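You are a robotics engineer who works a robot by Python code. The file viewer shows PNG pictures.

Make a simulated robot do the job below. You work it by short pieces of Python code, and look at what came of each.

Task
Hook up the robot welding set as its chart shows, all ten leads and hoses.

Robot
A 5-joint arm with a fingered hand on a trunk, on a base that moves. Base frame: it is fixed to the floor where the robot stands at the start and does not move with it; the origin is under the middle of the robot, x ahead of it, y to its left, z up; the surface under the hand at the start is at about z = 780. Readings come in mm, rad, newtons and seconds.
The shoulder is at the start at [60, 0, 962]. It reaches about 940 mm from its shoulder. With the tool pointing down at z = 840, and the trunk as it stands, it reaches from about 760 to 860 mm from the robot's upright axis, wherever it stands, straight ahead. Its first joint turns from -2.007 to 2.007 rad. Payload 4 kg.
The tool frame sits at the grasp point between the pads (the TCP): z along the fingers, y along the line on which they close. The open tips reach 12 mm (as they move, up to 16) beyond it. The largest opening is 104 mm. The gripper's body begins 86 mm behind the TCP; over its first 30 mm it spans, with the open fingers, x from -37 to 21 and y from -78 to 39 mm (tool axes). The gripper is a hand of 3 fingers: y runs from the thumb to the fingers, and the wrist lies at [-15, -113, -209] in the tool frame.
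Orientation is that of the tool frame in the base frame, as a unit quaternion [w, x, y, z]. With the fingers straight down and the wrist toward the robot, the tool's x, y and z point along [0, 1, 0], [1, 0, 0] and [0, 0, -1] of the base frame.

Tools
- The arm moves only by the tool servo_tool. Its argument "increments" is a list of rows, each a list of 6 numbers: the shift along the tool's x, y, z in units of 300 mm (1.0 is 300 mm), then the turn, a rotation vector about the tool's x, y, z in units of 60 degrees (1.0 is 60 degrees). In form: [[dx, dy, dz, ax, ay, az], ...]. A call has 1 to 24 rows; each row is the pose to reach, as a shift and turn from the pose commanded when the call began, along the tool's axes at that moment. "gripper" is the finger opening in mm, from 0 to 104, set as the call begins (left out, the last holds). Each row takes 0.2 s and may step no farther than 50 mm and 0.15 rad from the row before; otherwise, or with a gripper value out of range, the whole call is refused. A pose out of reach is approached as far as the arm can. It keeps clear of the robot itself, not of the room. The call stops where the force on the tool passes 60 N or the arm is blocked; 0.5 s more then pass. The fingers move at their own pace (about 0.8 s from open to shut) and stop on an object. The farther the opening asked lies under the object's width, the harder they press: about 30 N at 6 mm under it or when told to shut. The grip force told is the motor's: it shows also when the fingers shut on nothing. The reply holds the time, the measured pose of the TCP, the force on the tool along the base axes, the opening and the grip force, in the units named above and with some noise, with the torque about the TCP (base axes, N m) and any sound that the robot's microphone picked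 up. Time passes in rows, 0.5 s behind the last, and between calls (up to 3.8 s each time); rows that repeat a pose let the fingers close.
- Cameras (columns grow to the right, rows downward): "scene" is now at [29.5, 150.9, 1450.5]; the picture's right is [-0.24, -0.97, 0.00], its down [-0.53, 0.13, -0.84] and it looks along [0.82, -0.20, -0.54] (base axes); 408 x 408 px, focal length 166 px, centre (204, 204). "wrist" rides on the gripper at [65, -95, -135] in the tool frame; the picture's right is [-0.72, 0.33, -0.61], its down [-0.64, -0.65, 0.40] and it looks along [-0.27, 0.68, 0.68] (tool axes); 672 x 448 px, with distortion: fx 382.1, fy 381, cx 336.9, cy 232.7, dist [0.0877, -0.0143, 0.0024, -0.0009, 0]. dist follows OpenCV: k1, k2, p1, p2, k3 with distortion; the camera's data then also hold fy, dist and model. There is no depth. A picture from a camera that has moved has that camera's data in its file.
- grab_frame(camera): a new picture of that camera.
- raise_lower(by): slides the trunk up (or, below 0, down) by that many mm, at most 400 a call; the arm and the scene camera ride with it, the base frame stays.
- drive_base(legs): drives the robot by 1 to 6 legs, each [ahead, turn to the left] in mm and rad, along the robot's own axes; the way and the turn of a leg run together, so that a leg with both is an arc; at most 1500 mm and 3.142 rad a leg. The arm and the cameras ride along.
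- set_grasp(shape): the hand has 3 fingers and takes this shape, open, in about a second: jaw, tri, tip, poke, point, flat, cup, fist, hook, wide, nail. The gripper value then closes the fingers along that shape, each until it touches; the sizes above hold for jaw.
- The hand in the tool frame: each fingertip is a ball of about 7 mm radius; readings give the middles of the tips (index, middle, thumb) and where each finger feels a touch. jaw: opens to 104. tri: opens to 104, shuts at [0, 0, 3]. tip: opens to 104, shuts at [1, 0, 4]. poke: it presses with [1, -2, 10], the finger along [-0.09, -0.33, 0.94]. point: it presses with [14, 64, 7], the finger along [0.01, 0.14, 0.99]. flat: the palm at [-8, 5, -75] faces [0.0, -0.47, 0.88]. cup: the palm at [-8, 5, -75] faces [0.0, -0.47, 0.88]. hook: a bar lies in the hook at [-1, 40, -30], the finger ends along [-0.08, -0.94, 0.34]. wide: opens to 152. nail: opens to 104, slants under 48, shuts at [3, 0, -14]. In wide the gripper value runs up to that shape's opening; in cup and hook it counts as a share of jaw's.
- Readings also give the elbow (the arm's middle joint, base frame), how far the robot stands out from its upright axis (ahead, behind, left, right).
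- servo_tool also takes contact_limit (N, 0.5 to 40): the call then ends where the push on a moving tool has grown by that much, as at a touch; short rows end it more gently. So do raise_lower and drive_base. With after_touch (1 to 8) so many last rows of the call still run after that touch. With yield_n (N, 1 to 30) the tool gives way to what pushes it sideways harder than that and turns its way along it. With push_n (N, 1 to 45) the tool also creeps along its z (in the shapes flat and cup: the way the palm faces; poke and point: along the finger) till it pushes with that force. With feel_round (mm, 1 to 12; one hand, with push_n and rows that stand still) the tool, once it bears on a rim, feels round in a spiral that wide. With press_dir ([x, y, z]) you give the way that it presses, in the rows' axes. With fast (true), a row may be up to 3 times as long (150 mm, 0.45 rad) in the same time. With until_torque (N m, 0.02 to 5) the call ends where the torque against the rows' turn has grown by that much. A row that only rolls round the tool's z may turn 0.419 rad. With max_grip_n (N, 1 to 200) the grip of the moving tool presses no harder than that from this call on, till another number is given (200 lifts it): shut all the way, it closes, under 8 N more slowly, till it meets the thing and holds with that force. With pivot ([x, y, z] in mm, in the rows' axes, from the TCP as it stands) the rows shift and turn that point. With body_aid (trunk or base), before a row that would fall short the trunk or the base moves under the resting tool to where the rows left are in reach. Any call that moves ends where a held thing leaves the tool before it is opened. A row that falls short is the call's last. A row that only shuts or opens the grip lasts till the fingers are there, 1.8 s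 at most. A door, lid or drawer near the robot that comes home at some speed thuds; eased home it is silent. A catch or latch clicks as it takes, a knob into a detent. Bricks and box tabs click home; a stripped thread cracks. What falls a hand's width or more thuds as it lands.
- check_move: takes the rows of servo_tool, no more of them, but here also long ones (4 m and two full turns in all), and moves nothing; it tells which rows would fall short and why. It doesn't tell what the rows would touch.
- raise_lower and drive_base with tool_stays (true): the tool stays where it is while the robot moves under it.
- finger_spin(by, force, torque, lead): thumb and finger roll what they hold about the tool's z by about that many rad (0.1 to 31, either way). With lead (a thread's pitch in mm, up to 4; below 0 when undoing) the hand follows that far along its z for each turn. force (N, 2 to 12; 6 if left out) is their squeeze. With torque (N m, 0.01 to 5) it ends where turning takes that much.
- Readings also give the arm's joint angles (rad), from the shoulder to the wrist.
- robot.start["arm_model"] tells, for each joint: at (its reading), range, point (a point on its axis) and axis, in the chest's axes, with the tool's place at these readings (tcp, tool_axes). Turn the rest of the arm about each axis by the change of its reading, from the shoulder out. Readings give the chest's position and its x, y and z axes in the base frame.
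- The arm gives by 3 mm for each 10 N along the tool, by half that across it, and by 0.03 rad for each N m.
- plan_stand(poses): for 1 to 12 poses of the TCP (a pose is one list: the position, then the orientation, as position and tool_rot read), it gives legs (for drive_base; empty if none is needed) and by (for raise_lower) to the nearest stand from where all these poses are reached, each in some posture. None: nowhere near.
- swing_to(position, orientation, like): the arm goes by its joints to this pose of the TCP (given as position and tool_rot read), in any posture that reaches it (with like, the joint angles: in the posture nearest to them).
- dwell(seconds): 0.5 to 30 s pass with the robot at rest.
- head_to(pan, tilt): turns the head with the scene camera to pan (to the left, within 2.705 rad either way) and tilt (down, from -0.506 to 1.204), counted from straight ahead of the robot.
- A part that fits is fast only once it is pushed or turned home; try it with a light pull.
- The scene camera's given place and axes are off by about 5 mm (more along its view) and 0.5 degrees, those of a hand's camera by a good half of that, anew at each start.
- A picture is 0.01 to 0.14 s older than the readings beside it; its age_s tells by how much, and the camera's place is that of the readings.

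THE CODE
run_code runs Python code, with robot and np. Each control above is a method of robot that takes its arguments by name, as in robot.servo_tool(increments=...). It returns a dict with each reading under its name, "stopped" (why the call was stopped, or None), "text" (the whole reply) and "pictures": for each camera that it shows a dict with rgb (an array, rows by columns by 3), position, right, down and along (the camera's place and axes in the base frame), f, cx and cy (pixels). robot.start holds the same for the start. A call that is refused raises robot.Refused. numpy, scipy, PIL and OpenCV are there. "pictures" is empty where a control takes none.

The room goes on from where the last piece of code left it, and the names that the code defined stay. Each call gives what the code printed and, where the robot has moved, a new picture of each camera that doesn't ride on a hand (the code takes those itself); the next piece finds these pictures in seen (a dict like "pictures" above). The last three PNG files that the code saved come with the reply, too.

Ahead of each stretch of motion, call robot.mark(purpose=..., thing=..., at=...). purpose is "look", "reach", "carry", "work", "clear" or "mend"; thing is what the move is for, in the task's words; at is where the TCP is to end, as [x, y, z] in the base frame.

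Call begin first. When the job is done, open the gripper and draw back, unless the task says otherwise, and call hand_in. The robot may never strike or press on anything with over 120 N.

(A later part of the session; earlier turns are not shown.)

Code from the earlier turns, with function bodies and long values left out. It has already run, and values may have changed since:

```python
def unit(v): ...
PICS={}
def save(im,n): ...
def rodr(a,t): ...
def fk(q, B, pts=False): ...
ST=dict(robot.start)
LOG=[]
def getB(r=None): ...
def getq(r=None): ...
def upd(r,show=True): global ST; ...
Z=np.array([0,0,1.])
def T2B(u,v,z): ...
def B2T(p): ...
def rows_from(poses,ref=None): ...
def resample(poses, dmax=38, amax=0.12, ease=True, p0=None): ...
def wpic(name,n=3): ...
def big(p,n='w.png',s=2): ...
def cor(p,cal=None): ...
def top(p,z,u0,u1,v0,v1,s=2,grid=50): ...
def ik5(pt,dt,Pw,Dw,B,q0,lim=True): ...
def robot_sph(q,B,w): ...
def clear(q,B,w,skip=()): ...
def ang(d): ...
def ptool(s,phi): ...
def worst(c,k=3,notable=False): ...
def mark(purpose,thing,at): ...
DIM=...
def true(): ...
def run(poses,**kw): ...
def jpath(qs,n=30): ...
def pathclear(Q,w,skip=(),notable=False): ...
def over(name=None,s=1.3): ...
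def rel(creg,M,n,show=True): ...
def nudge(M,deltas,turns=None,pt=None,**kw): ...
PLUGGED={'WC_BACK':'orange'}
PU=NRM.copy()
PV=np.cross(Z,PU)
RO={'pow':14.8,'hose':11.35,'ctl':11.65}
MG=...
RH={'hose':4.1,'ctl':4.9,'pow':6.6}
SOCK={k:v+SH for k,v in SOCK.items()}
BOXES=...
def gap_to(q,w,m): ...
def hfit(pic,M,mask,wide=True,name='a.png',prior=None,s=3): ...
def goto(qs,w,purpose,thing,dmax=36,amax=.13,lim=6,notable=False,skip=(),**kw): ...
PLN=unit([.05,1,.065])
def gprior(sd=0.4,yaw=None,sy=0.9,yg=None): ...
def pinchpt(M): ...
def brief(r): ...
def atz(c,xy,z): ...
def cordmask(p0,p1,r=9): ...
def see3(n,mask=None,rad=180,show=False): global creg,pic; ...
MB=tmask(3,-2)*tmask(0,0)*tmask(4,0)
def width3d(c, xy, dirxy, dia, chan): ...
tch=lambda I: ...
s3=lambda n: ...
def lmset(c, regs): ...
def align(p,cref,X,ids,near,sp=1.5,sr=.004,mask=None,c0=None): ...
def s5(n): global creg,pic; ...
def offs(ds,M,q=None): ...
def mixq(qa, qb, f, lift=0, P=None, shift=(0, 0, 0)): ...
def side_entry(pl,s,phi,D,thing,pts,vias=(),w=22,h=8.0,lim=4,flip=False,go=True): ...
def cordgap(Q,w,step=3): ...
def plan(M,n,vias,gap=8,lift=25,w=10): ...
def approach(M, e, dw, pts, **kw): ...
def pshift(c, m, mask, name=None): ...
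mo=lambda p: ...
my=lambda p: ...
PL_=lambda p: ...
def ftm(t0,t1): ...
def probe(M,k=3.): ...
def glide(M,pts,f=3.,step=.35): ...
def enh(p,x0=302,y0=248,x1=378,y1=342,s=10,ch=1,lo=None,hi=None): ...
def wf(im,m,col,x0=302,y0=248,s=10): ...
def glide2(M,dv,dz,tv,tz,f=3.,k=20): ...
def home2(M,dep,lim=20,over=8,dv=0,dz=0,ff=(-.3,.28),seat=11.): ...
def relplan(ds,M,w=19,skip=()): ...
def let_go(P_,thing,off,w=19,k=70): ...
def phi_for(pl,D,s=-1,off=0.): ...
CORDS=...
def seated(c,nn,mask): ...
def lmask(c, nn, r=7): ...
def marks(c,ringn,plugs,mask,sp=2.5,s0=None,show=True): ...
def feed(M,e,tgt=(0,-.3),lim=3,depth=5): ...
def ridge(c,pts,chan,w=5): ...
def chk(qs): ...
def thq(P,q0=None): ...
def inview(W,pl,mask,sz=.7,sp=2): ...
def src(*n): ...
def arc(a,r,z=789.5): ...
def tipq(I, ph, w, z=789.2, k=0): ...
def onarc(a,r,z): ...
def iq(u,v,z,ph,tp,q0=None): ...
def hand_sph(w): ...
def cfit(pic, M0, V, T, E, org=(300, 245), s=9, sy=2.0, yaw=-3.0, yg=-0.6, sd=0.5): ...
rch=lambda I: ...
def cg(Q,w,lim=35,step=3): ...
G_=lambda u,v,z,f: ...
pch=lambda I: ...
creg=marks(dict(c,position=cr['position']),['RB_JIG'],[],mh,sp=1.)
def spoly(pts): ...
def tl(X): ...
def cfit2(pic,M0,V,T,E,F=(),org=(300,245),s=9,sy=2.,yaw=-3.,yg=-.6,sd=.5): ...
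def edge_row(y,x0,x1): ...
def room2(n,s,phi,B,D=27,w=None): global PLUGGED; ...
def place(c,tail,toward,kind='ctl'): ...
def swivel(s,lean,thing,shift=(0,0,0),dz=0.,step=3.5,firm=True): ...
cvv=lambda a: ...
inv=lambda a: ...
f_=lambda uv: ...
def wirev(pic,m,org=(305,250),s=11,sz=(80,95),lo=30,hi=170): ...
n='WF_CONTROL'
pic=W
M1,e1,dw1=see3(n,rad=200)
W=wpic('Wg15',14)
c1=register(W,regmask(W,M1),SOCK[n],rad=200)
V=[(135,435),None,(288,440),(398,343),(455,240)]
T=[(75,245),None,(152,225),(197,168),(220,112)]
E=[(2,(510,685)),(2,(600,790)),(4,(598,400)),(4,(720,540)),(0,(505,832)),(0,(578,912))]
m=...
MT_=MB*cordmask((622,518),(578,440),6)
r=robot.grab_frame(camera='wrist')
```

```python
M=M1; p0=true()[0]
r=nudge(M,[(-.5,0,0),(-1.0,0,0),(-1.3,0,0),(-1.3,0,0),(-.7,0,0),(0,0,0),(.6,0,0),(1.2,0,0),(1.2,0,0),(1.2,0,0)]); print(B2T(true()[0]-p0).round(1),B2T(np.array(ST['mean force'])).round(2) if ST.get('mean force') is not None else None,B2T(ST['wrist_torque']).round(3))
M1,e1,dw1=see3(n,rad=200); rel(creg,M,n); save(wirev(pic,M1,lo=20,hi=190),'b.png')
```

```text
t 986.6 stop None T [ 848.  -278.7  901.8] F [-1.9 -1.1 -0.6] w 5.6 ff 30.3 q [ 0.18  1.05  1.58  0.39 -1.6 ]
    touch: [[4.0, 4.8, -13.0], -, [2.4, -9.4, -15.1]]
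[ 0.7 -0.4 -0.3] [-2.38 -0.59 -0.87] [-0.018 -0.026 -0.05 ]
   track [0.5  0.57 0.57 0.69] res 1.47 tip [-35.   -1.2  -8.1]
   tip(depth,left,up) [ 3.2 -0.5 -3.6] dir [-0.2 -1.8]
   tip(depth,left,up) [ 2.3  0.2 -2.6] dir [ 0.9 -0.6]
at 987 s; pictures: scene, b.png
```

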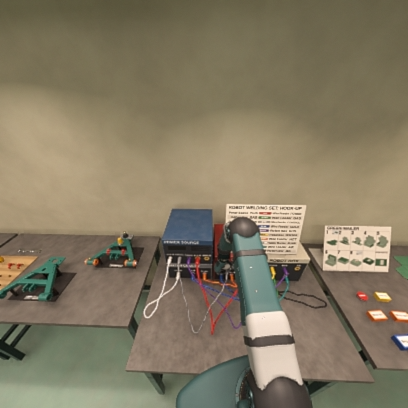

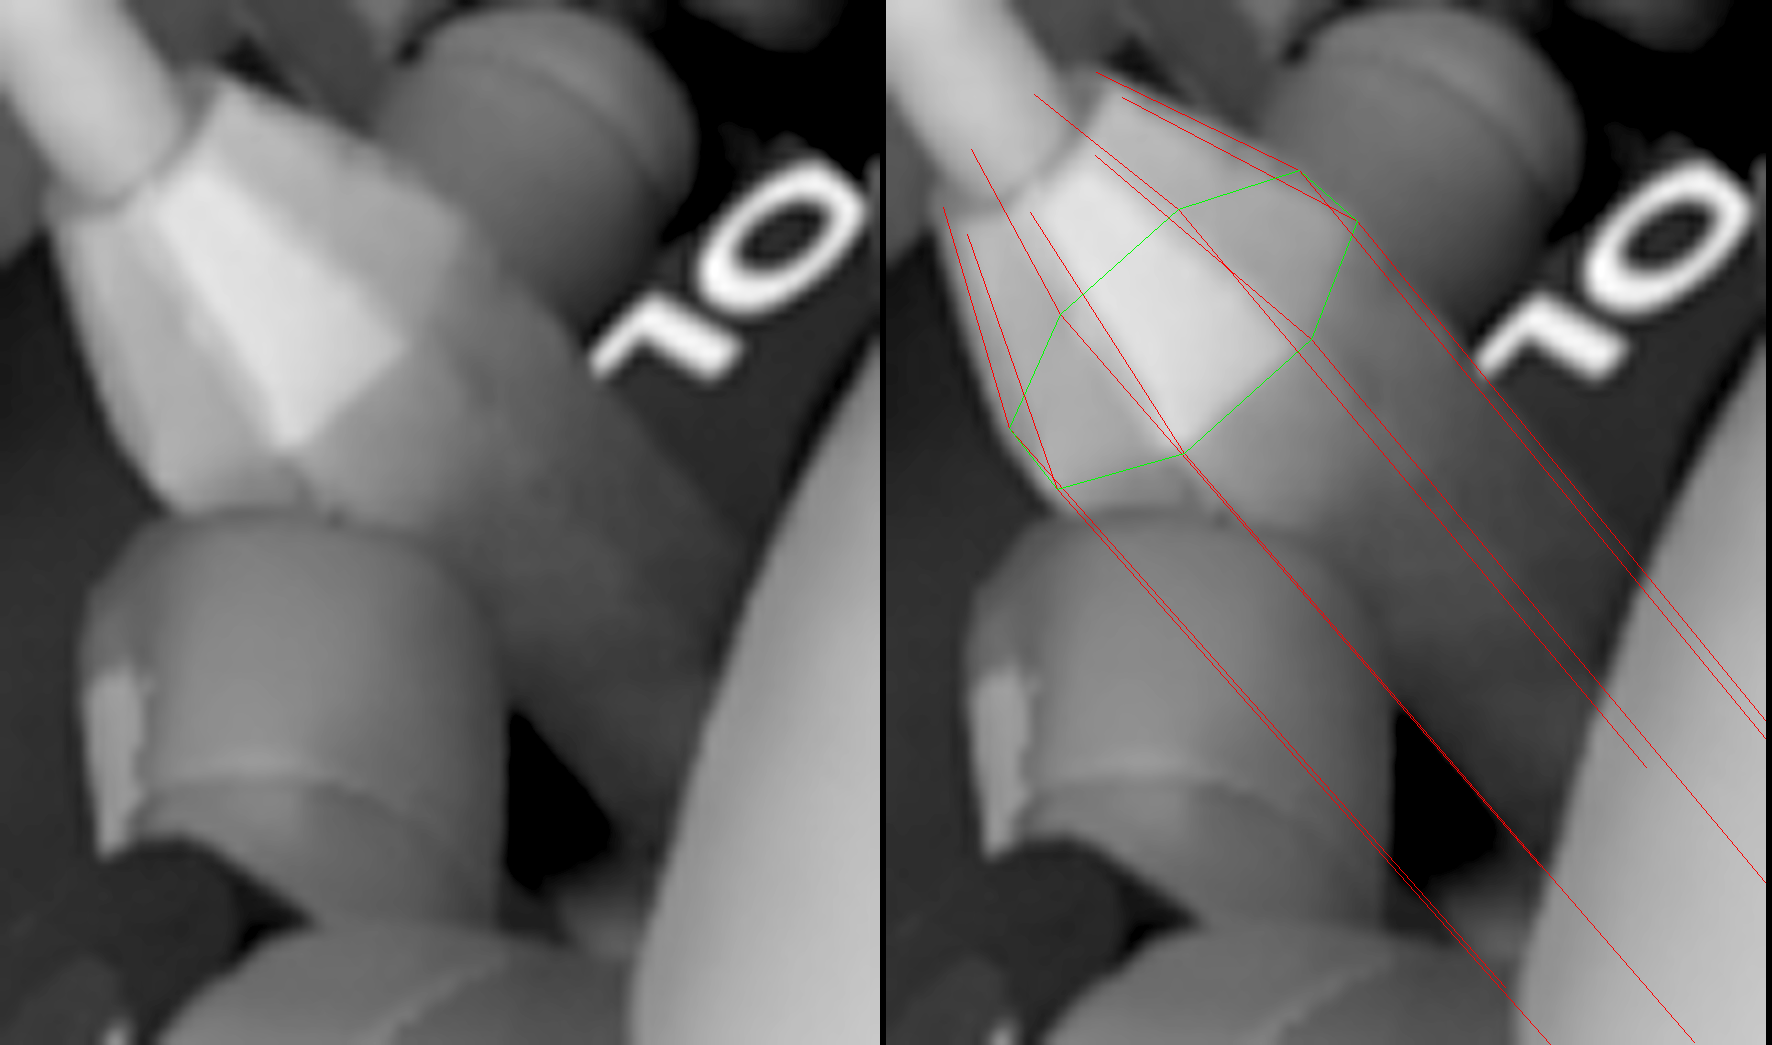

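```python
m=cfit2(pic,M1,[(122,445),None,(292,457),(408,350),(468,230)],[(50,215),None,(155,218),(203,155),(230,88)],[(2,(515,705)),(2,(608,820)),(4,(590,368)),(4,(740,548)),(0,(510,862))],org=(305,250),s=11,yaw=-6,sy=1.,sd=.4); p_,R_,e=rel(creg,m,n)
M=m; B=getB(); q=getq(); p0,R0=fk(q,B); A_=pinchpt(M); A0=p0+R0@A_; d0=R0@M[1]; off=p_-p0
def plan_in(ks,fs,dphi,dv,dz,tz):
    out=[]; qq=q
    for k,f in zip(ks,fs):
        g=min(1,k/3.); Rr=rodr(PLN,np.radians(dphi*f)); qq,er=ik5(A_,Rr@M[1],A0+PU*k+PV*dv*g+Z*dz*g,unit(d0+Z*np.radians(tz)*g),B,qq); out.append(qq)
    return out
def wfgap(qq):
    S_=robot_sph(qq,B,6); T_=B2T(S_[:,:3]+off); b=np.array(BOXES['WF']); d=np.maximum(b[:,0]-T_,T_-b[:,1]); dd=np.linalg.norm(np.maximum(d,0),axis=1)-S_[:,3]; return round(dd.min(),1),int(dd.argmin())
print(wfgap(q))
for dphi in (0,3,6): print(dphi,wfgap(plan_in([9.5],[1],dphi,0,1.5,-2.5)[0]))
```

```text
cost 7.4 sd [0.32 0.42 0.53 0.97 0.98 0.86]   A [  2.5  -0.8 -15.9] D 27.8 phi 8.5 yaw -5.4 tip [-36.1  -2.9 -10.1]
   tip(depth,left,up) [ 4.  -0.5 -0.8] dir [-0.1  2.4]
(np.float64(8.1), 46)
0 (np.float64(-3.9), 46)
3 (np.float64(0.4), 46)
6 (np.float64(4.1), 36)
at 987 s; pictures: none, as the robot has not moved
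```

```python
ks=[.8,1.6,2.5,3.5,4.6,6,7.6,9.4,11.2,13,14.4]; fs=[.12,.3,.5,.7,.87,1,1,1,1,1,1]
qq=plan_in(ks,fs,7.,0,1.3,-2.4); print([wfgap(x) for x in qq[:8]])
pt=true()[0]; mark('work','grey lead plug, push home in CONTROL',pt+PU*8)
r=upd(robot.servo_tool(increments=rows_from([fk(x,B) for x in qq],(p0,R0)),contact_limit=18),False); brief(r); print(r.get('heard'),B2T(ST['wrist_torque']).round(2),B2T(true()[0]-pt).round(1))
W=wpic('Wg16',8); big(W); save(wirev(W,M,lo=20,hi=190),'b.png')
```

```text
[(np.float64(7.7), 46), (np.float64(7.9), 46), (np.float64(8.2), 46), (np.float64(8.8), 46), (np.float64(9.1), 36), (np.float64(8.8), 36), (np.float64(7.2), 36), (np.float64(5.4), 36)]
t 989.0 stop None T [ 859.3 -280.8  902.1] F [-11.9  -0.4  -3.8] w 5.7 ff 30.5 q [ 0.18  1.05  1.58  0.34 -1.68]
    touch: [[2.0, 4.6, -13.3], -, [2.5, -8.2, -14.8]]
    heard: snap
snap [-0.03 -0.11  0.04] [11.8  0.   0.5]
at 989 s; pictures: scene, w.png, b.png
```

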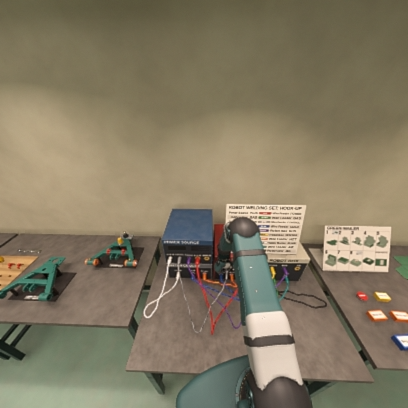

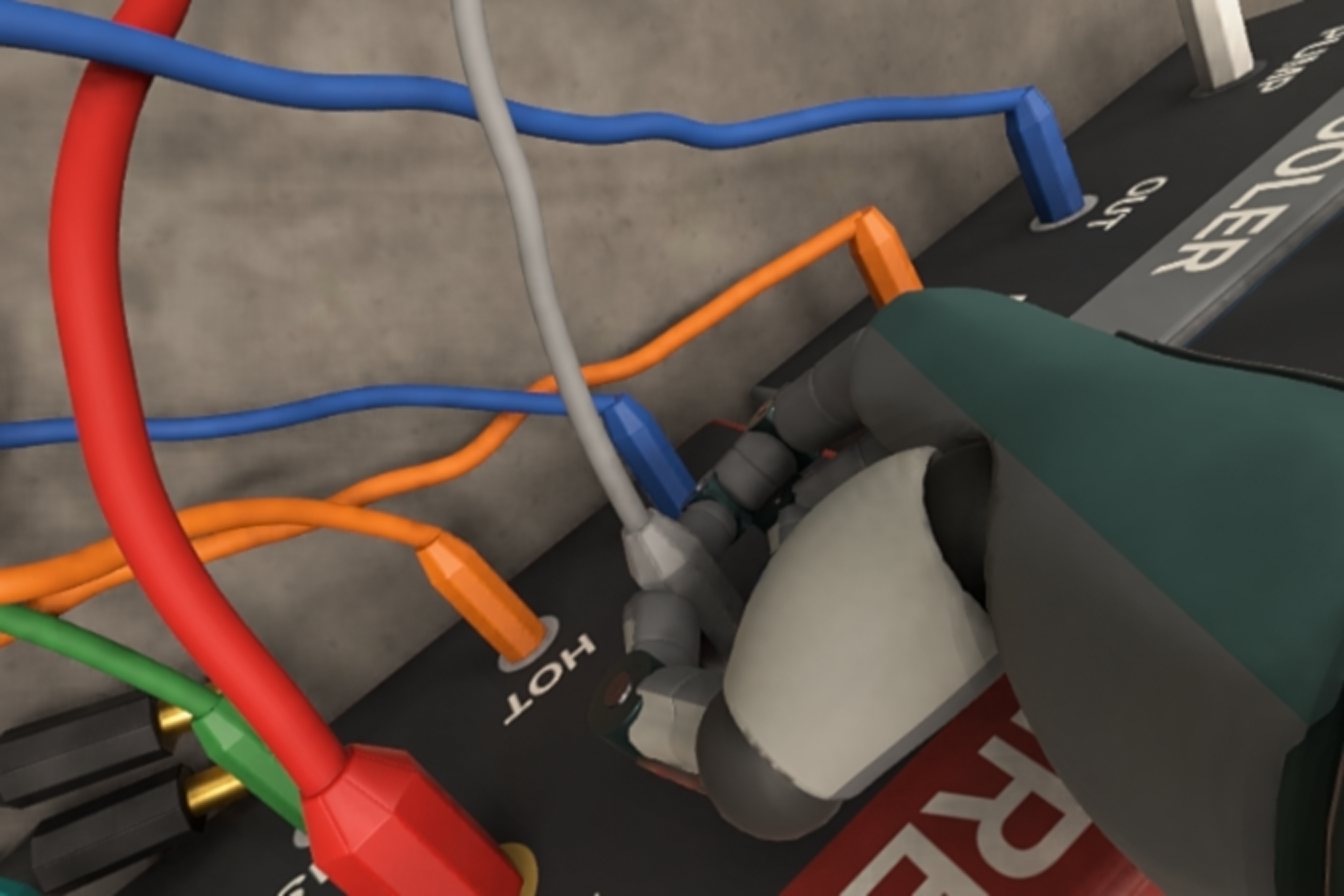

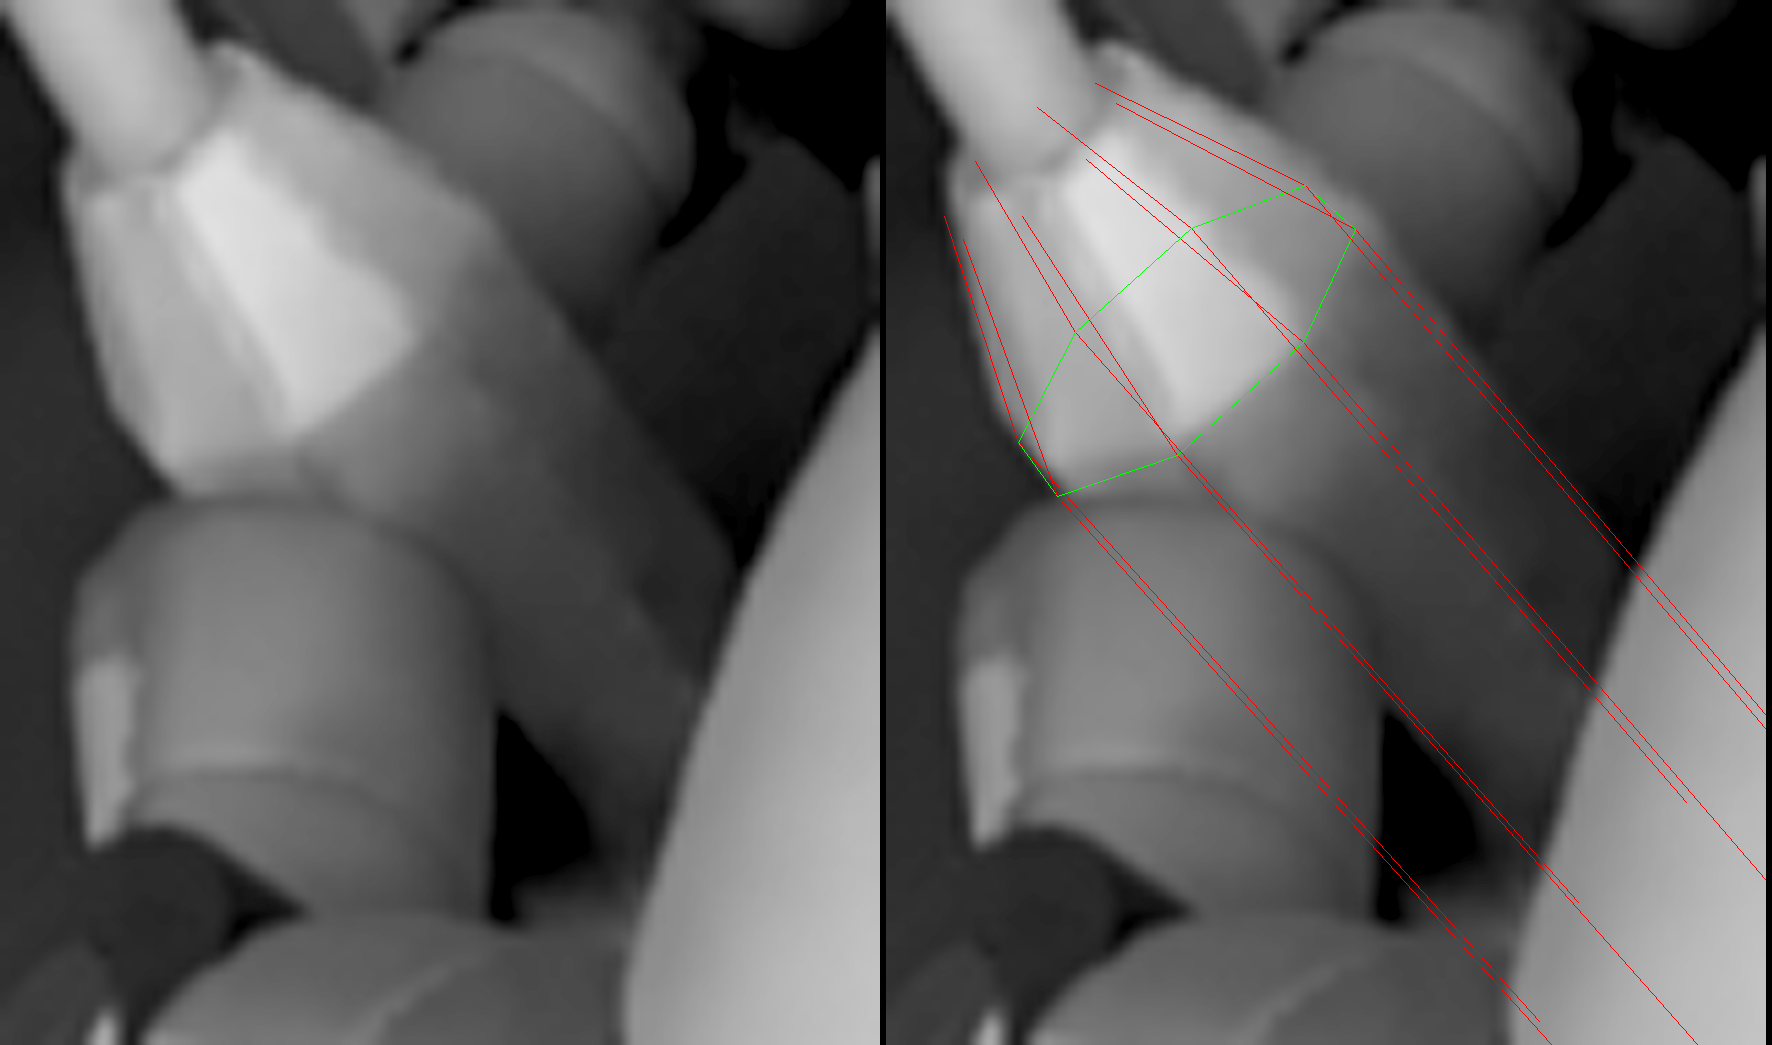

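```python
PLUGGED['WF_CONTROL']='grey'; Rr=rodr(PLN,np.radians(7)); M=(A_+Rr@(M[0]-A_),Rr@M[1],Rr@M[2],M[3])
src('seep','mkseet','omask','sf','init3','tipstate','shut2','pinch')
save(top(PICS['Sx24'],785,400,920,-1300,-380,1.9),'o2.png'); save(np.hstack([MG*255,MB*255]).astype(np.uint8),'a.png')
for s_,n_ in ((1,'RB_JIG'),(1,'PS_MINUS')):
    for f in (5,10,15,20,25): print(n_,f,*room2(n_,s_,f,B,30,15))
```

```text
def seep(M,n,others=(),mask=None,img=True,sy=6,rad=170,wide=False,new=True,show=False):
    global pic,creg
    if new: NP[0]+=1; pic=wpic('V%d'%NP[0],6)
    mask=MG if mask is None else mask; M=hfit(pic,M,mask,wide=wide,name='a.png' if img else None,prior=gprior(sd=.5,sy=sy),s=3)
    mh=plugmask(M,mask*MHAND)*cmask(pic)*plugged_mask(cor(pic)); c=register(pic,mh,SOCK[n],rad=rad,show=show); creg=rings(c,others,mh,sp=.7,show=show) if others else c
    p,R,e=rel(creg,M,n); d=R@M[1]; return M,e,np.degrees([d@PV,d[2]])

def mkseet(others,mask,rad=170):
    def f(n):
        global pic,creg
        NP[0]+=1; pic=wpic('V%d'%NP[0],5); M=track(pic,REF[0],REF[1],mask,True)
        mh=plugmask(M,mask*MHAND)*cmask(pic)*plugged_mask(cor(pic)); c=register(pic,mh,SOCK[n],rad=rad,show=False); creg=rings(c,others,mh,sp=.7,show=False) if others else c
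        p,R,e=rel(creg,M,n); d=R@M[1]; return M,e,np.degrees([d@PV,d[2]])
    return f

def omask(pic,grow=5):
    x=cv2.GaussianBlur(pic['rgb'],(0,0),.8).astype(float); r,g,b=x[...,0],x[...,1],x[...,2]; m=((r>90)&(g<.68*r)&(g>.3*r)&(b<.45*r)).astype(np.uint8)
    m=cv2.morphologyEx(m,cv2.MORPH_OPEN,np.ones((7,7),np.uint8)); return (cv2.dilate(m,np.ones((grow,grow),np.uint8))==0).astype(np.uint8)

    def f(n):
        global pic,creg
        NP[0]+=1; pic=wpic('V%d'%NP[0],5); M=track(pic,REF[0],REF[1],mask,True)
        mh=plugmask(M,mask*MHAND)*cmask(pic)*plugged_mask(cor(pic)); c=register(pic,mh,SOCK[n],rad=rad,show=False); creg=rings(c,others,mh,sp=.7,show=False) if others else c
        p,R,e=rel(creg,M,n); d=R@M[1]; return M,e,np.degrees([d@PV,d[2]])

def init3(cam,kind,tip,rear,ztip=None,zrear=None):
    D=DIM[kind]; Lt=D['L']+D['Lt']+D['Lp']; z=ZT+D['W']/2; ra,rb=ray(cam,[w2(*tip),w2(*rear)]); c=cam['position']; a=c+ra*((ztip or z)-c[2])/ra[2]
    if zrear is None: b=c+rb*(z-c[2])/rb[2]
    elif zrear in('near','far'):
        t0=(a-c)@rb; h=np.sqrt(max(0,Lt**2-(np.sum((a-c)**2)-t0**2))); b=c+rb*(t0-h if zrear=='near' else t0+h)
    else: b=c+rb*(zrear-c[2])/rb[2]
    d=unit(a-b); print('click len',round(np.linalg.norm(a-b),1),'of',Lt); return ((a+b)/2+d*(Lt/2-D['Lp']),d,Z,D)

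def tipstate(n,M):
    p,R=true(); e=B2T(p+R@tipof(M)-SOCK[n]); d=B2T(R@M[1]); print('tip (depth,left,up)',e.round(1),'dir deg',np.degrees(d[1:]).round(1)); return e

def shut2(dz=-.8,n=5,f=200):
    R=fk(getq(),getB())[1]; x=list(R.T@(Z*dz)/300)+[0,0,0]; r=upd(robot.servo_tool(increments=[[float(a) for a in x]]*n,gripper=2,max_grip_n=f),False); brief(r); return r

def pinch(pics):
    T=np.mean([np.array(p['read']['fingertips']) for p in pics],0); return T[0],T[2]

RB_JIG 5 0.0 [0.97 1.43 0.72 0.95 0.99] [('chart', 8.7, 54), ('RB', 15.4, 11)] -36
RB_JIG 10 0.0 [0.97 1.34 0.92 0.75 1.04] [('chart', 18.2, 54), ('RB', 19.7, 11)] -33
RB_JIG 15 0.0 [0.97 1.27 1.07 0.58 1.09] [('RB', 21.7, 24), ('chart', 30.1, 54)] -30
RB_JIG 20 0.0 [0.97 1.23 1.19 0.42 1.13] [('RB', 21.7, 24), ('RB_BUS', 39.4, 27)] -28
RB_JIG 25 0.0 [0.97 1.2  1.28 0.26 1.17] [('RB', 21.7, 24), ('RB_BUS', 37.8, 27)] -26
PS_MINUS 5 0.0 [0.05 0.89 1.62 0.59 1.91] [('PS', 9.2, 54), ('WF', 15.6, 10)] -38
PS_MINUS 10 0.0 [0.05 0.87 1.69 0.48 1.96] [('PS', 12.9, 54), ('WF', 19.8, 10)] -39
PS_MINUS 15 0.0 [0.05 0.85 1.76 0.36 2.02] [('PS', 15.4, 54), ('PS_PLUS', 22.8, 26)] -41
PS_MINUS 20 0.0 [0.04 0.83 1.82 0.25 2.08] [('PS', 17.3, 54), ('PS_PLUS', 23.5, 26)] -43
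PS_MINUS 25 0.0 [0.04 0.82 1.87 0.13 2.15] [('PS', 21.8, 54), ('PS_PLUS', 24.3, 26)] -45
at 989 s; pictures: o2.png, a.png
```

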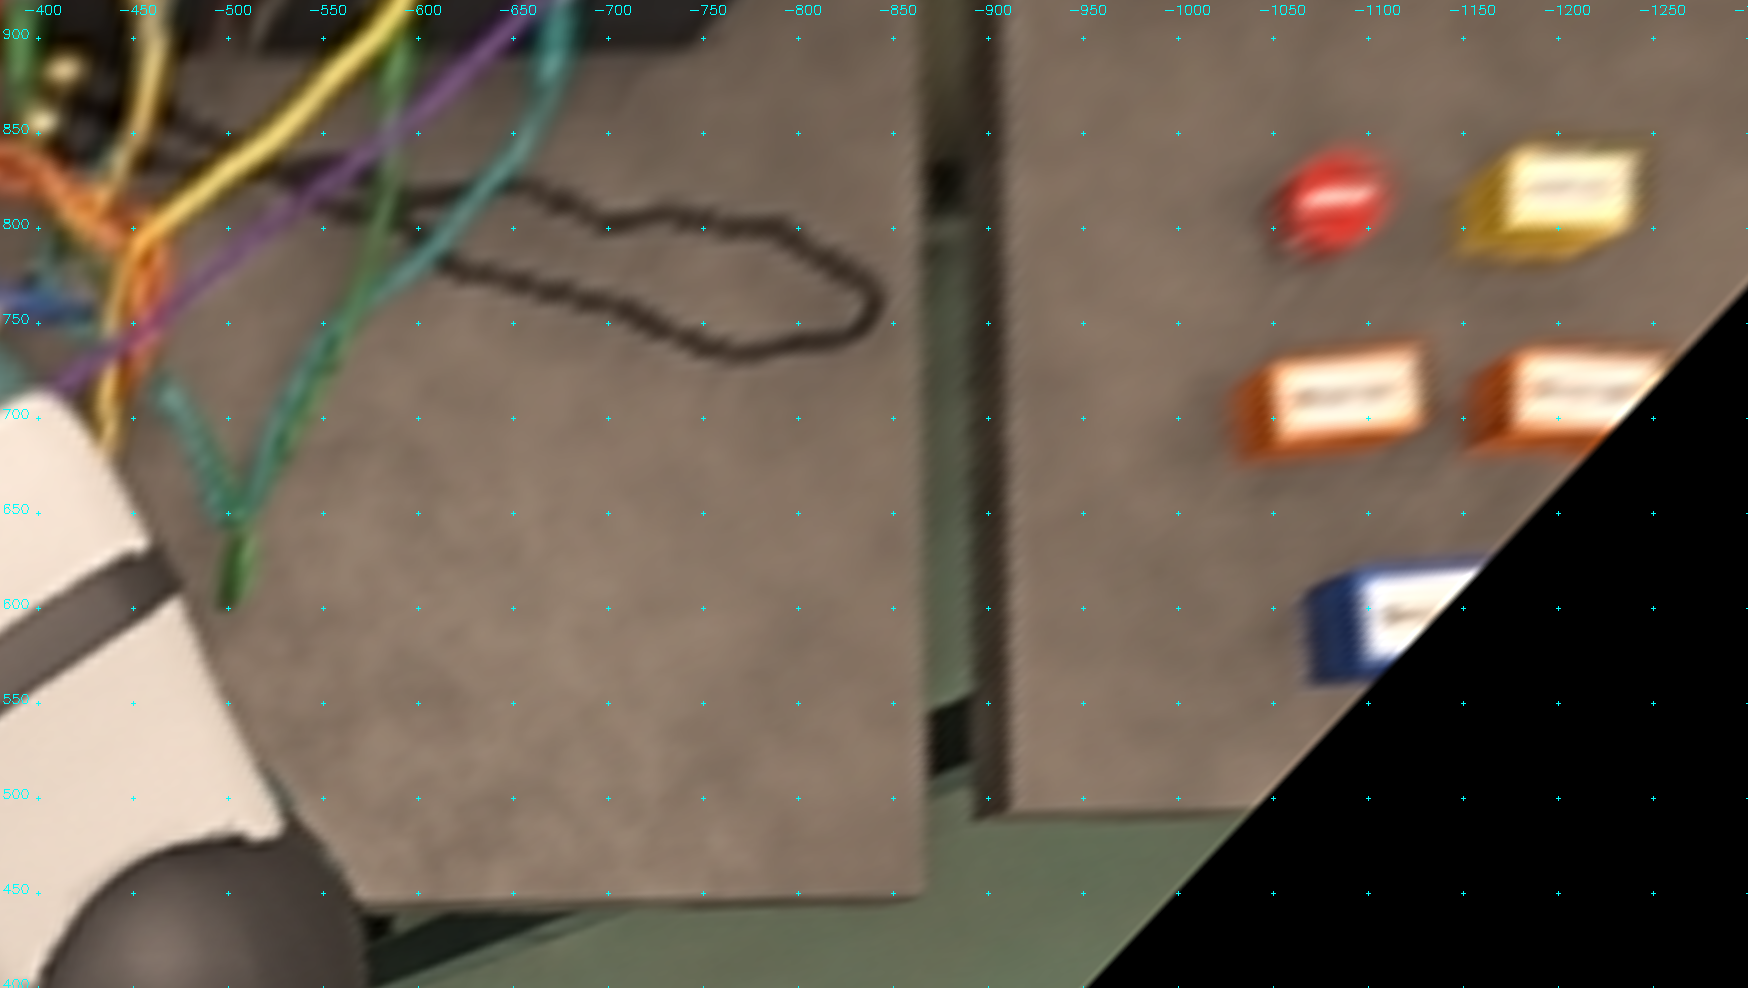

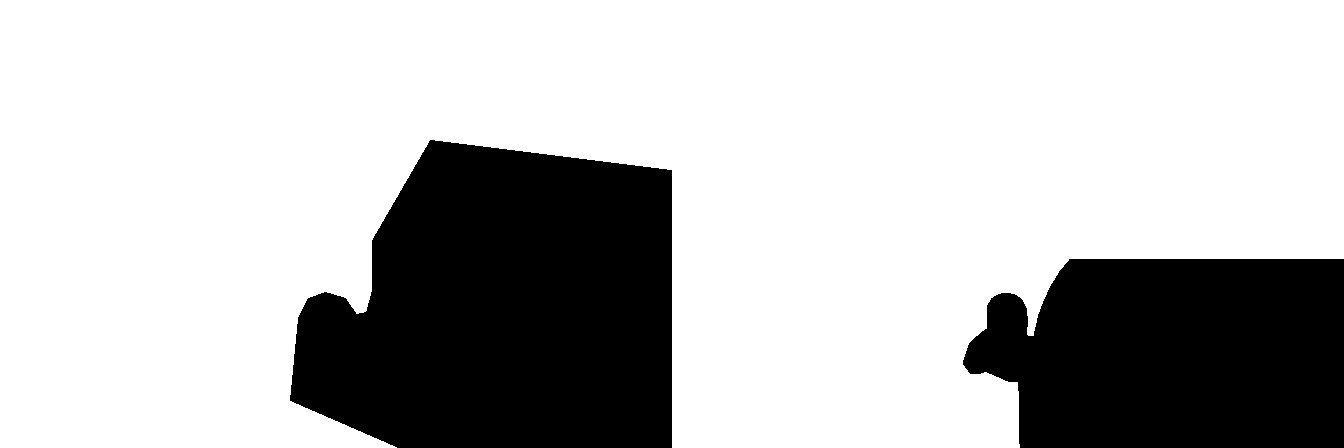

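```python
B=getB(); qs=offs([(-7,3,4),(-14,10,17),(-30,14,52)],M); Pa,Q=jpath(qs); Mw=(SOCK[n],PU,Z,DIM['ctl']); print([gap_to(q,19,Mw) for q in Q[:92:9]],pathclear(Q,19,(n,)))
CORDS['grey']=([(835,-269,917),(790,-262,920),(740,-235,915),(700,-200,915),(665,-165,895),(600,-110,830)],2.5)
r=let_go(Pa,'grey lead plug',-PU*4.-Z*.8,w=19,k=62)
qh=G_(778,-706,895,0); q0=getq(); qs=[mixq(q0,qh,.25,P=(790,-360,1015)),mixq(q0,qh,.6,P=(778,-560,1010)),mixq(q0,qh,.9,P=(776,-690,955)),qh]; print(cg(jpath(qs)[1],78,40))
r=goto(qs,78,'reach','black lead, to draw it out from under the hoses',dmax=40,amax=.135)
W=wpic('Wk0'); big(W); S=over('Sx26',1.6)
```

```text
[(-0.9, 24), (-1.4, 24), (-1.3, 24), (0.1, 24), (3.5, 24), (8.2, 0), (11.7, 0), (16.3, 0), (21.9, 0), (28.3, 0), (35.4, 0)] [('WF', 7.8, (36, 0)), ('PS', 19.1, (36, 0)), ('WF_POWER', 37.2, (27, 0))]
t 991.4 stop None T [ 831.6 -261.2  954.3] F [ 0.1 -0.1  0.3] w 20.1 ff 0.1 q [ 0.14  0.87  1.75  0.34 -1.64]
{'grey': ((35.0, 0), 6)}
path [('WF', 30.0, (2, 57)), ('RB', 30.3, (2, 61)), ('WF_CONTROL', 36.7, (0, 6))]
t 995.9 stop None T [ 776.6 -713.5  883.4] F [-0.8 -0.7  1.1] w 80.2 ff 0.1 q [ 1.03  1.14  1.57 -0.22 -0.  ]
at 996 s; pictures: scene, w.png, o2.png
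```

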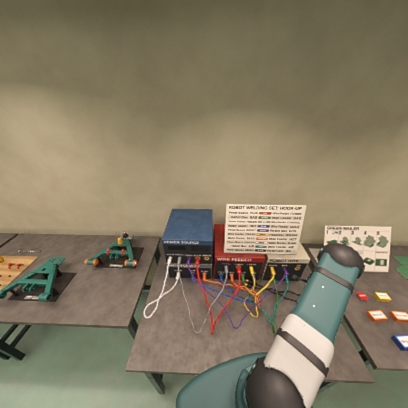

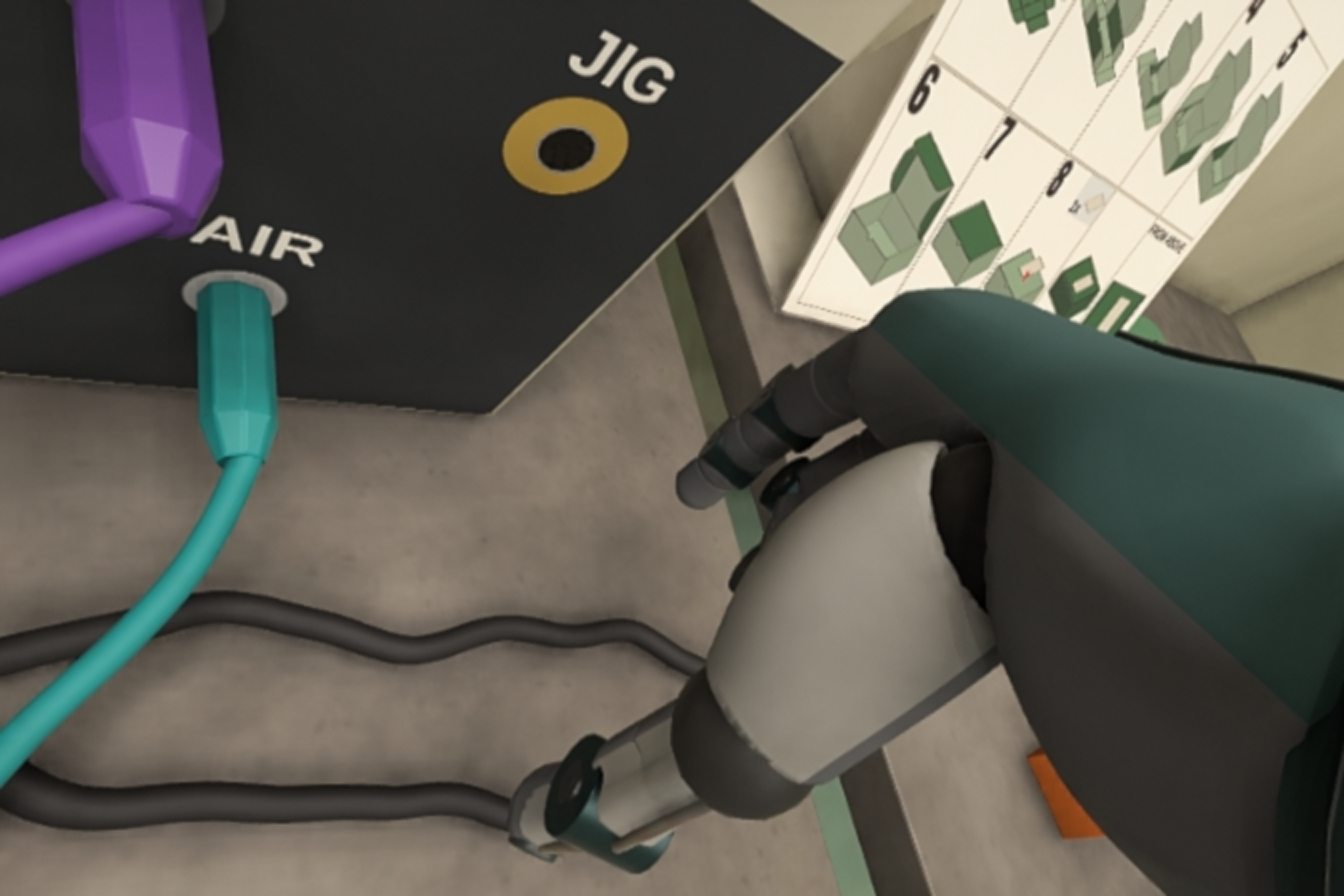

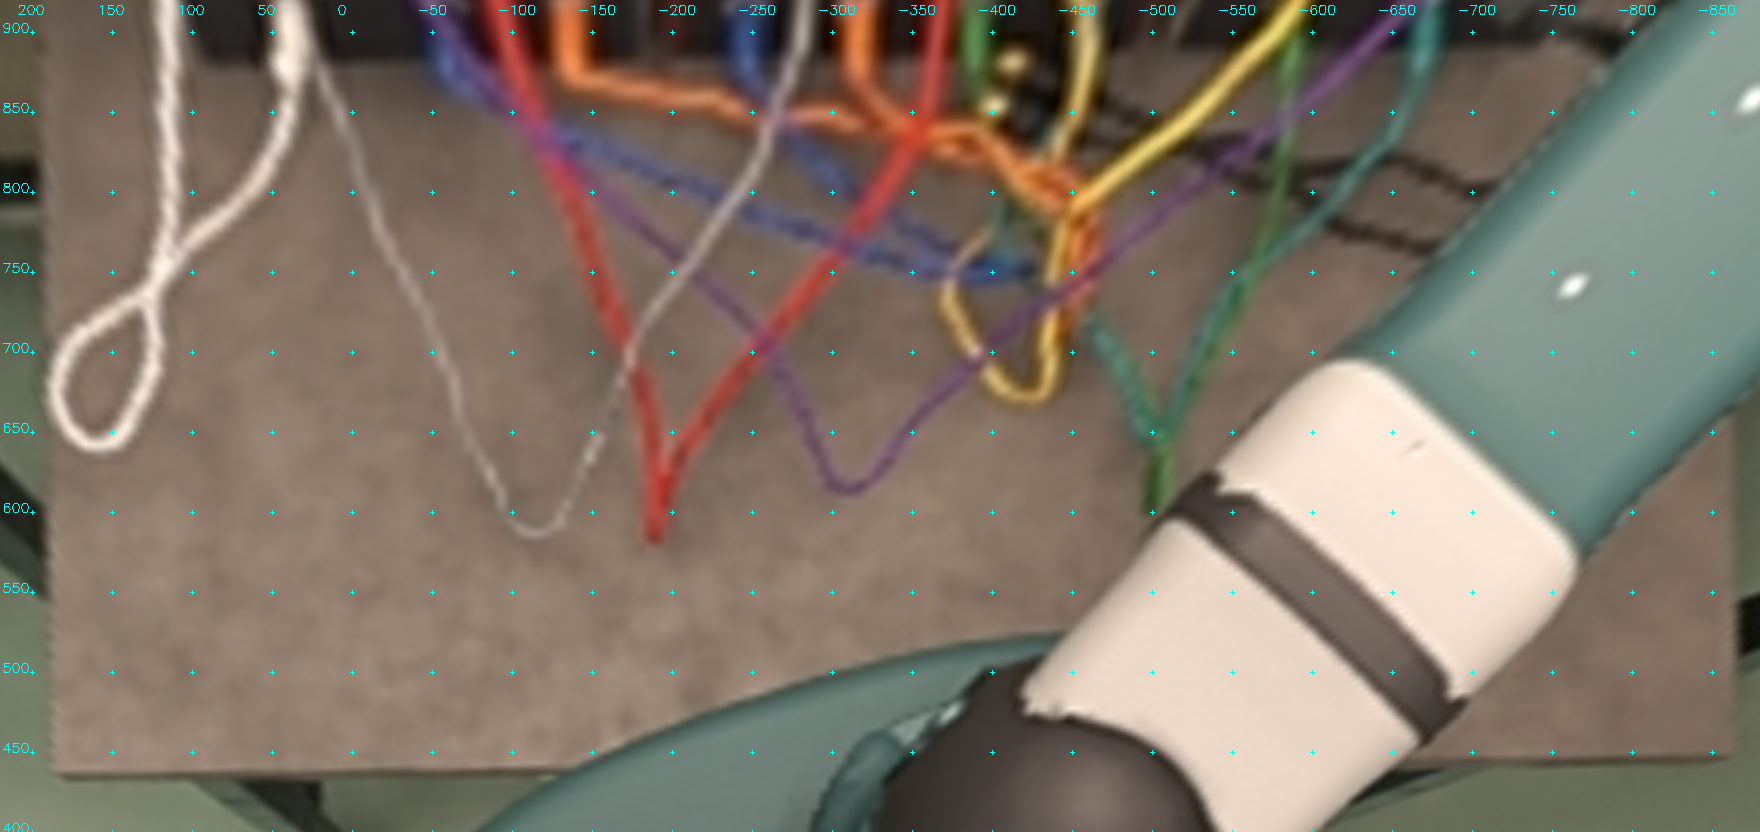

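```python
c=cor(W); print('far',[atz(c,xy,784.5)[:2] for xy in [(10,655),(220,608),(310,622),(410,648),(510,628),(630,632),(695,666)]]); print('near',[atz(c,xy,784.5)[:2] for xy in [(20,780),(90,810),(230,802),(350,802),(450,800),(505,812)]])
A=np.array([[r_['gripper_width'],*r_['fingertips'][0],*r_['fingertips'][2]] for r_ in LOG if r_.get('shape')=='nail' and r_['finger_force']<1])
for lo in range(0,110,5):
    k=(A[:,0]>=lo)&(A[:,0]<lo+5)
    if k.any(): print(k.sum(),A[k].mean(0).round(1))
for xy,d in [((215,545),(-.5,1)),((130,640),(-1,1)),((30,745),(-1,1))]: print('teal',width3d(c,xy,d,7.5,tch))
```

```text
far [(np.float64(808.0), np.float64(-606.0)), (np.float64(815.0), np.float64(-647.0)), (np.float64(808.0), np.float64(-669.0)), (np.float64(797.0), np.float64(-697.0)), (np.float64(799.0), np.float64(-733.0)), (np.float64(792.0), np.float64(-784.0)), (np.float64(774.0), np.float64(-813.0))]
near [(np.float64(780.0), np.float64(-609.0)), (np.float64(770.0), np.float64(-621.0)), (np.float64(765.0), np.float64(-648.0)), (np.float64(757.0), np.float64(-676.0)), (np.float64(750.0), np.float64(-704.0)), (np.float64(743.0), np.float64(-721.0))]
1 [  9.5   3.   13.5 -12.    4.5 -13.7 -15.4]
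4 [ 13.8   3.1  13.9 -13.8   3.1 -14.4 -15.3]
17 [ 17.7   3.   15.8 -13.8   2.9 -16.3 -14.9]
67 [ 22.8   2.4  18.8 -13.8   2.2 -19.3 -15. ]
32 [ 27.1   2.1  20.7 -13.6   1.9 -21.2 -15.1]
2 [ 30.5   1.6  22.1 -13.7   2.3 -23.1 -15. ]
1 [ 57.8   0.3  35.8  -7.1  -0.3 -37.2  -6.1]
5 [ 78.8   0.1  46.    4.1   0.3 -47.1   3. ]
9 [ 80.6  -0.   46.1   3.9   0.1 -47.4   3.1]
2 [ 90.7   0.6  57.3   2.6  -0.  -58.5   2.4]
1 [ 97.2   0.4  57.4   2.2  -0.6 -58.7   2.3]
teal (array([ 823., -638.,  818.]), np.float64(17.5))
teal (array([ 798., -621.,  831.]), np.float64(19.2))
teal (array([ 786., -607.,  806.]), np.float64(18.9))
at 996 s; pictures: none, as the robot has not moved
```

```python
CORDS['teal1']=([(690,-455,815),(640,-500,810),(700,-535,817),(757,-578,826),(786,-606,828),(800,-622,831),(823,-638,833),(835,-647,836)],3.75)
CORDS['g2']=([(835,-566,836),(790,-565,835),(740,-548,830),(690,-522,822),(600,-497,800)],3.5)
CORDS['pur2']=([(835,-617,917),(795,-560,915),(740,-485,903),(690,-420,885),(640,-360,860),(590,-305,840),(620,-272,865),(665,-245,890),(710,-160,925),(750,-112,960),(790,-70,982),(835,-49,987)],3)
CORDS.pop('black',None)
from scipy.interpolate import CubicSpline
def tract(path,t0=(836,-468),Lb=145):
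    path=np.array(path,float); s=np.r_[0,np.cumsum(np.linalg.norm(np.diff(path,axis=0),axis=1))]; X=CubicSpline(s,path)(np.linspace(0,s[-1],200)); t=np.array(t0,float); L=np.linalg.norm(X[0]-t); tip=t+[13,62]; out=[]
    for x in X:
        d=unit(t-x); t=x+d*L; e=unit(tip-t); tip=t+e*35; out.append(np.r_[x,t,t+e*64,x-d*Lb,np.degrees(np.arctan2(d[1],d[0])),np.degrees(np.arctan2(e[1],e[0]))])
    return np.array(out)
PATH=[(774,-700),(760,-770),(715,-835),(640,-865),(570,-850),(520,-815)]
o=tract(PATH); print(o[::22].round(0),o[-1].round(0))
for f in (0,8,15):
    q=G_(775,-700,788,f); pp,RR=fk(q,B); print(f,round(ang(RR[:,1])),cg(q[None],56,45),worst(clear(q,B,56),2,True))
```

```text
[[ 774. -700.  836. -468.  849. -405.  737. -840.   75.   78.]
 [ 769. -740.  826. -506.  841. -444.  735. -880.   76.   77.]
 [ 756. -779.  816. -546.  832. -484.  720. -919.   76.   76.]
 [ 736. -813.  806. -584.  823. -522.  693. -952.   73.   75.]
 [ 707. -841.  794. -618.  814. -557.  654. -976.   69.   72.]
 [ 670. -859.  781. -647.  805. -587.  603. -988.   62.   68.]
 [ 630. -865.  768. -669.  797. -612.  547. -984.   55.   63.]
 [ 590. -858.  755. -684.  790. -630.  490. -963.   47.   58.]
 [ 553. -841.  743. -694.  783. -644.  438. -929.   38.   52.]
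 [ 521. -816.  732. -702.  777. -656.  394. -885.   28.   46.]] [ 520. -815.  732. -702.  777. -656.  392. -883.   28.   46.]
0 -42 {'pur2': ((34.6, 54), 0)} [('RB_AIR', 54.7, 11), ('RB', 55.9, 6)]
8 -31 {'teal1': ((43.5, 11), 0), 'pur2': ((41.2, 54), 0)} [('RB_AIR', 41.6, 11), ('RB', 49.3, 6)]
15 -22 {'teal1': ((32.8, 11), 0)} [('RB_AIR', 31.4, 11), ('RB', 46.0, 6)]
at 996 s; pictures: none, as the robot has not moved
```

```python
ph=12.; Pg=(775.5,-700); qs=[G_(Pg[0]+1,Pg[1]-2,850,8),G_(*Pg,816,ph)]
r=goto(qs,57,'reach','black lead, both strands',dmax=26)
W=wpic('Wk1'); big(W); c=cor(W); p,R=true(); ft_=np.array(ST['fingertips']); print(ft_,[B2T(p+R@x).round(1) for x in ft_[[0,2]]])
```

```text
path [('table', 27.6, (0, 60)), ('RB_AIR', 43.7, (10, 60)), ('RB', 46.1, (6, 60))]
t 997.4 stop None T [ 773.7 -705.2  802. ] F [-0.8  0.2  0.1] w 57.2 ff 0.0 q [ 1.01  1.35  1.44 -0.32 -0.35]
[[ -0.3  30.8  -6.8]
 [ -9.5  -3.4 -47.9]
 [ -0.5 -32.   -7.4]] [array([ 802.3, -717.2,  807.1]), array([ 745.7, -690. ,  807.9])]
at 997 s; pictures: scene, w.png
```

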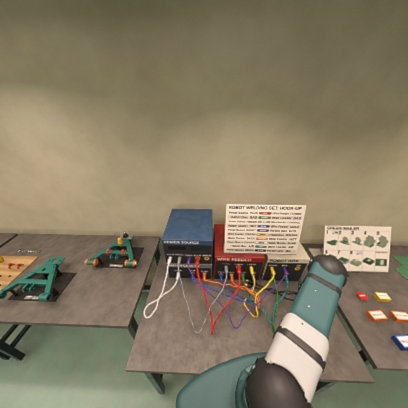

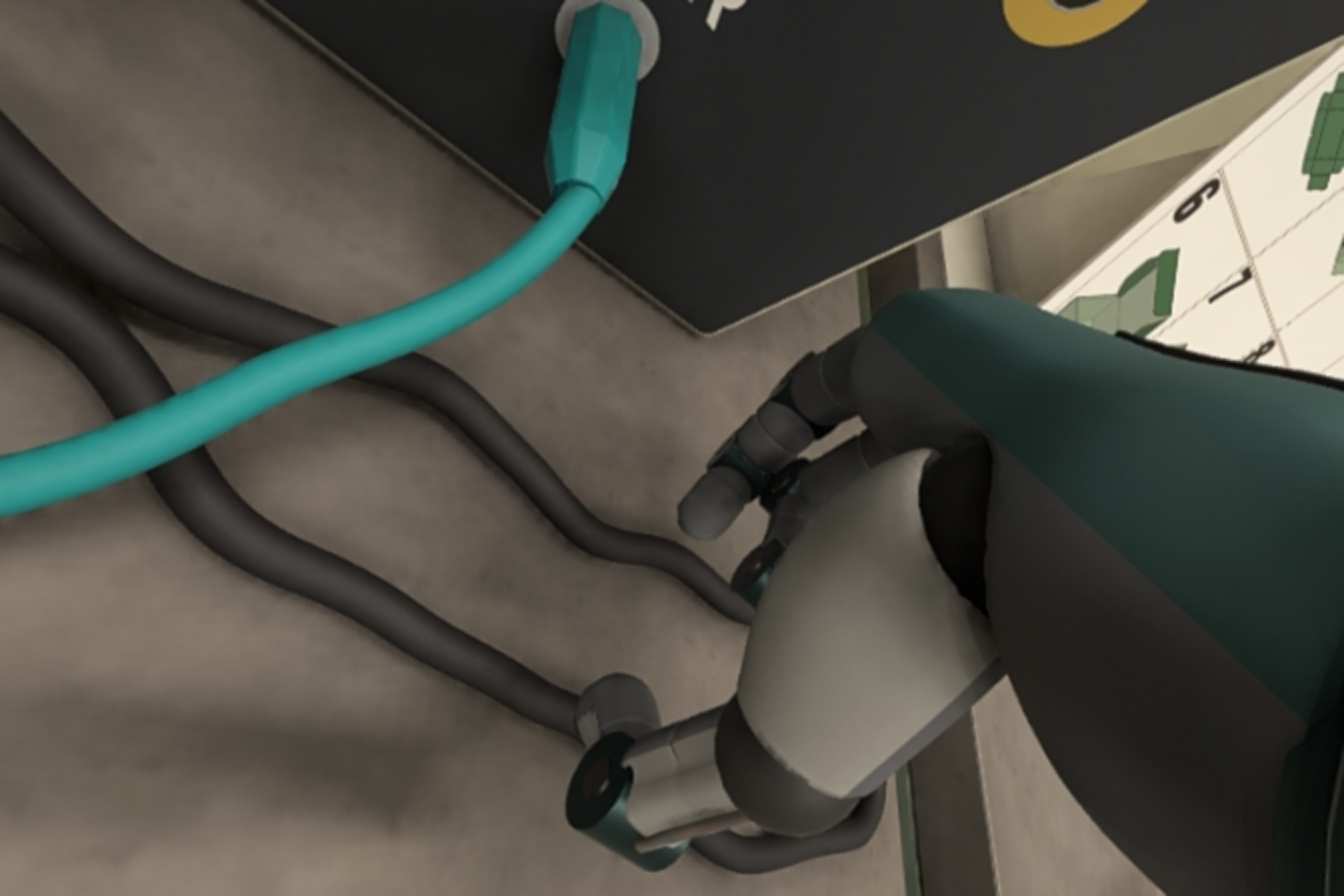

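```python
B=getB(); pm,Rm=fk(getq(),B); p,R=true(); err=B2T(pm-p); print(err)
ti=np.array([1.2,30.,-13.4]); tth=np.array([1.2,-31.,-14.8])
def iqb(u,v,z,ph,beta,tp):
    pt,up=ptool(-1,ph); up=rodr(pt,np.radians(beta))@up; return ik5(tp,up,T2B(*(np.array([u,v,z])+err)),Z,B,getq())[0]
q=iqb(812,-722,790,12,10,ti); pp,RR=fk(q,B); sg=1 if (pp+RR@tth)[2]>(pp+RR@ti)[2] else -1
qs=[iqb(811,-721.5,803,12,sg*8,ti),iqb(812.5,-722,793,12,sg*10,ti),iqb(812.5,-722,789.5,12,sg*10,ti),iqb(804,-718,789,12,sg*9,ti),iqb(797,-715,789,12,sg*4,ti),iqb(794,-713.5,788.5,12,-sg*1,ti),iqb(793.5,-713.3,786,12,-sg*1.2,ti)]
for q in qs: pp,RR=fk(q,B); print((B2T(pp+RR@ti)-err).round(1),(B2T(pp+RR@tth)-err).round(1),worst(clear(q,B,47),2,True))
P_,Q=jpath(qs); mark('reach','black lead, gather both strands',P_[-1][0]); r=run(resample(P_,4.5,.05,ease=False),gripper=47,contact_limit=4)
W=wpic('Wk2'); big(W); p,R=true(); ft_=np.array(ST['fingertips']); print(ft_,[B2T(p+R@x).round(1) for x in ft_[[0,2]]])
```

```text
[-0.774  0.811  0.317]
[ 811.  -721.5  803. ] [ 755.4 -698.3  812.8] [('RB', 38.3, 6), ('RB_AIR', 40.2, 11)]
[ 812.5 -722.   793. ] [ 756.8 -700.1  804.9] [('RB', 36.2, 6), ('RB_AIR', 37.6, 11)]
[ 812.5 -722.   789.5] [ 756.8 -700.1  801.4] [('RB', 36.2, 6), ('RB_AIR', 37.1, 11)]
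[ 804. -718.  789.] [ 748.5 -695.2  799.9] [('RB_AIR', 36.6, 11), ('RB', 45.0, 6)]
[ 797. -715.  789.] [ 741.9 -689.3  794.6] [('RB_AIR', 38.4, 11), ('RB', 53.6, 6)]
[ 794.  -713.5  788.5] [ 739.6 -685.9  788.8] [('RB_AIR', 40.1, 11), ('RB', 58.4, 6)]
[ 793.5 -713.3  786. ] [ 739.1 -685.6  786.1] [('RB_AIR', 40.1, 11), ('RB', 58.9, 6)]
t 1000.7 stop None T [ 761.2 -704.1  776.1] F [1.1 0.4 2. ] w 47.3 ff 0.0 q [ 1.02  1.41  1.43 -0.39 -0.33]
[[  0.7  30.9 -15.4]
 [ -8.9  -2.7 -47.3]
 [  1.1 -30.9 -13.9]] [array([ 790.8, -713. ,  791.1]), array([ 735.8, -685. ,  788.2])]
at 1001 s; pictures: scene, w.png
```

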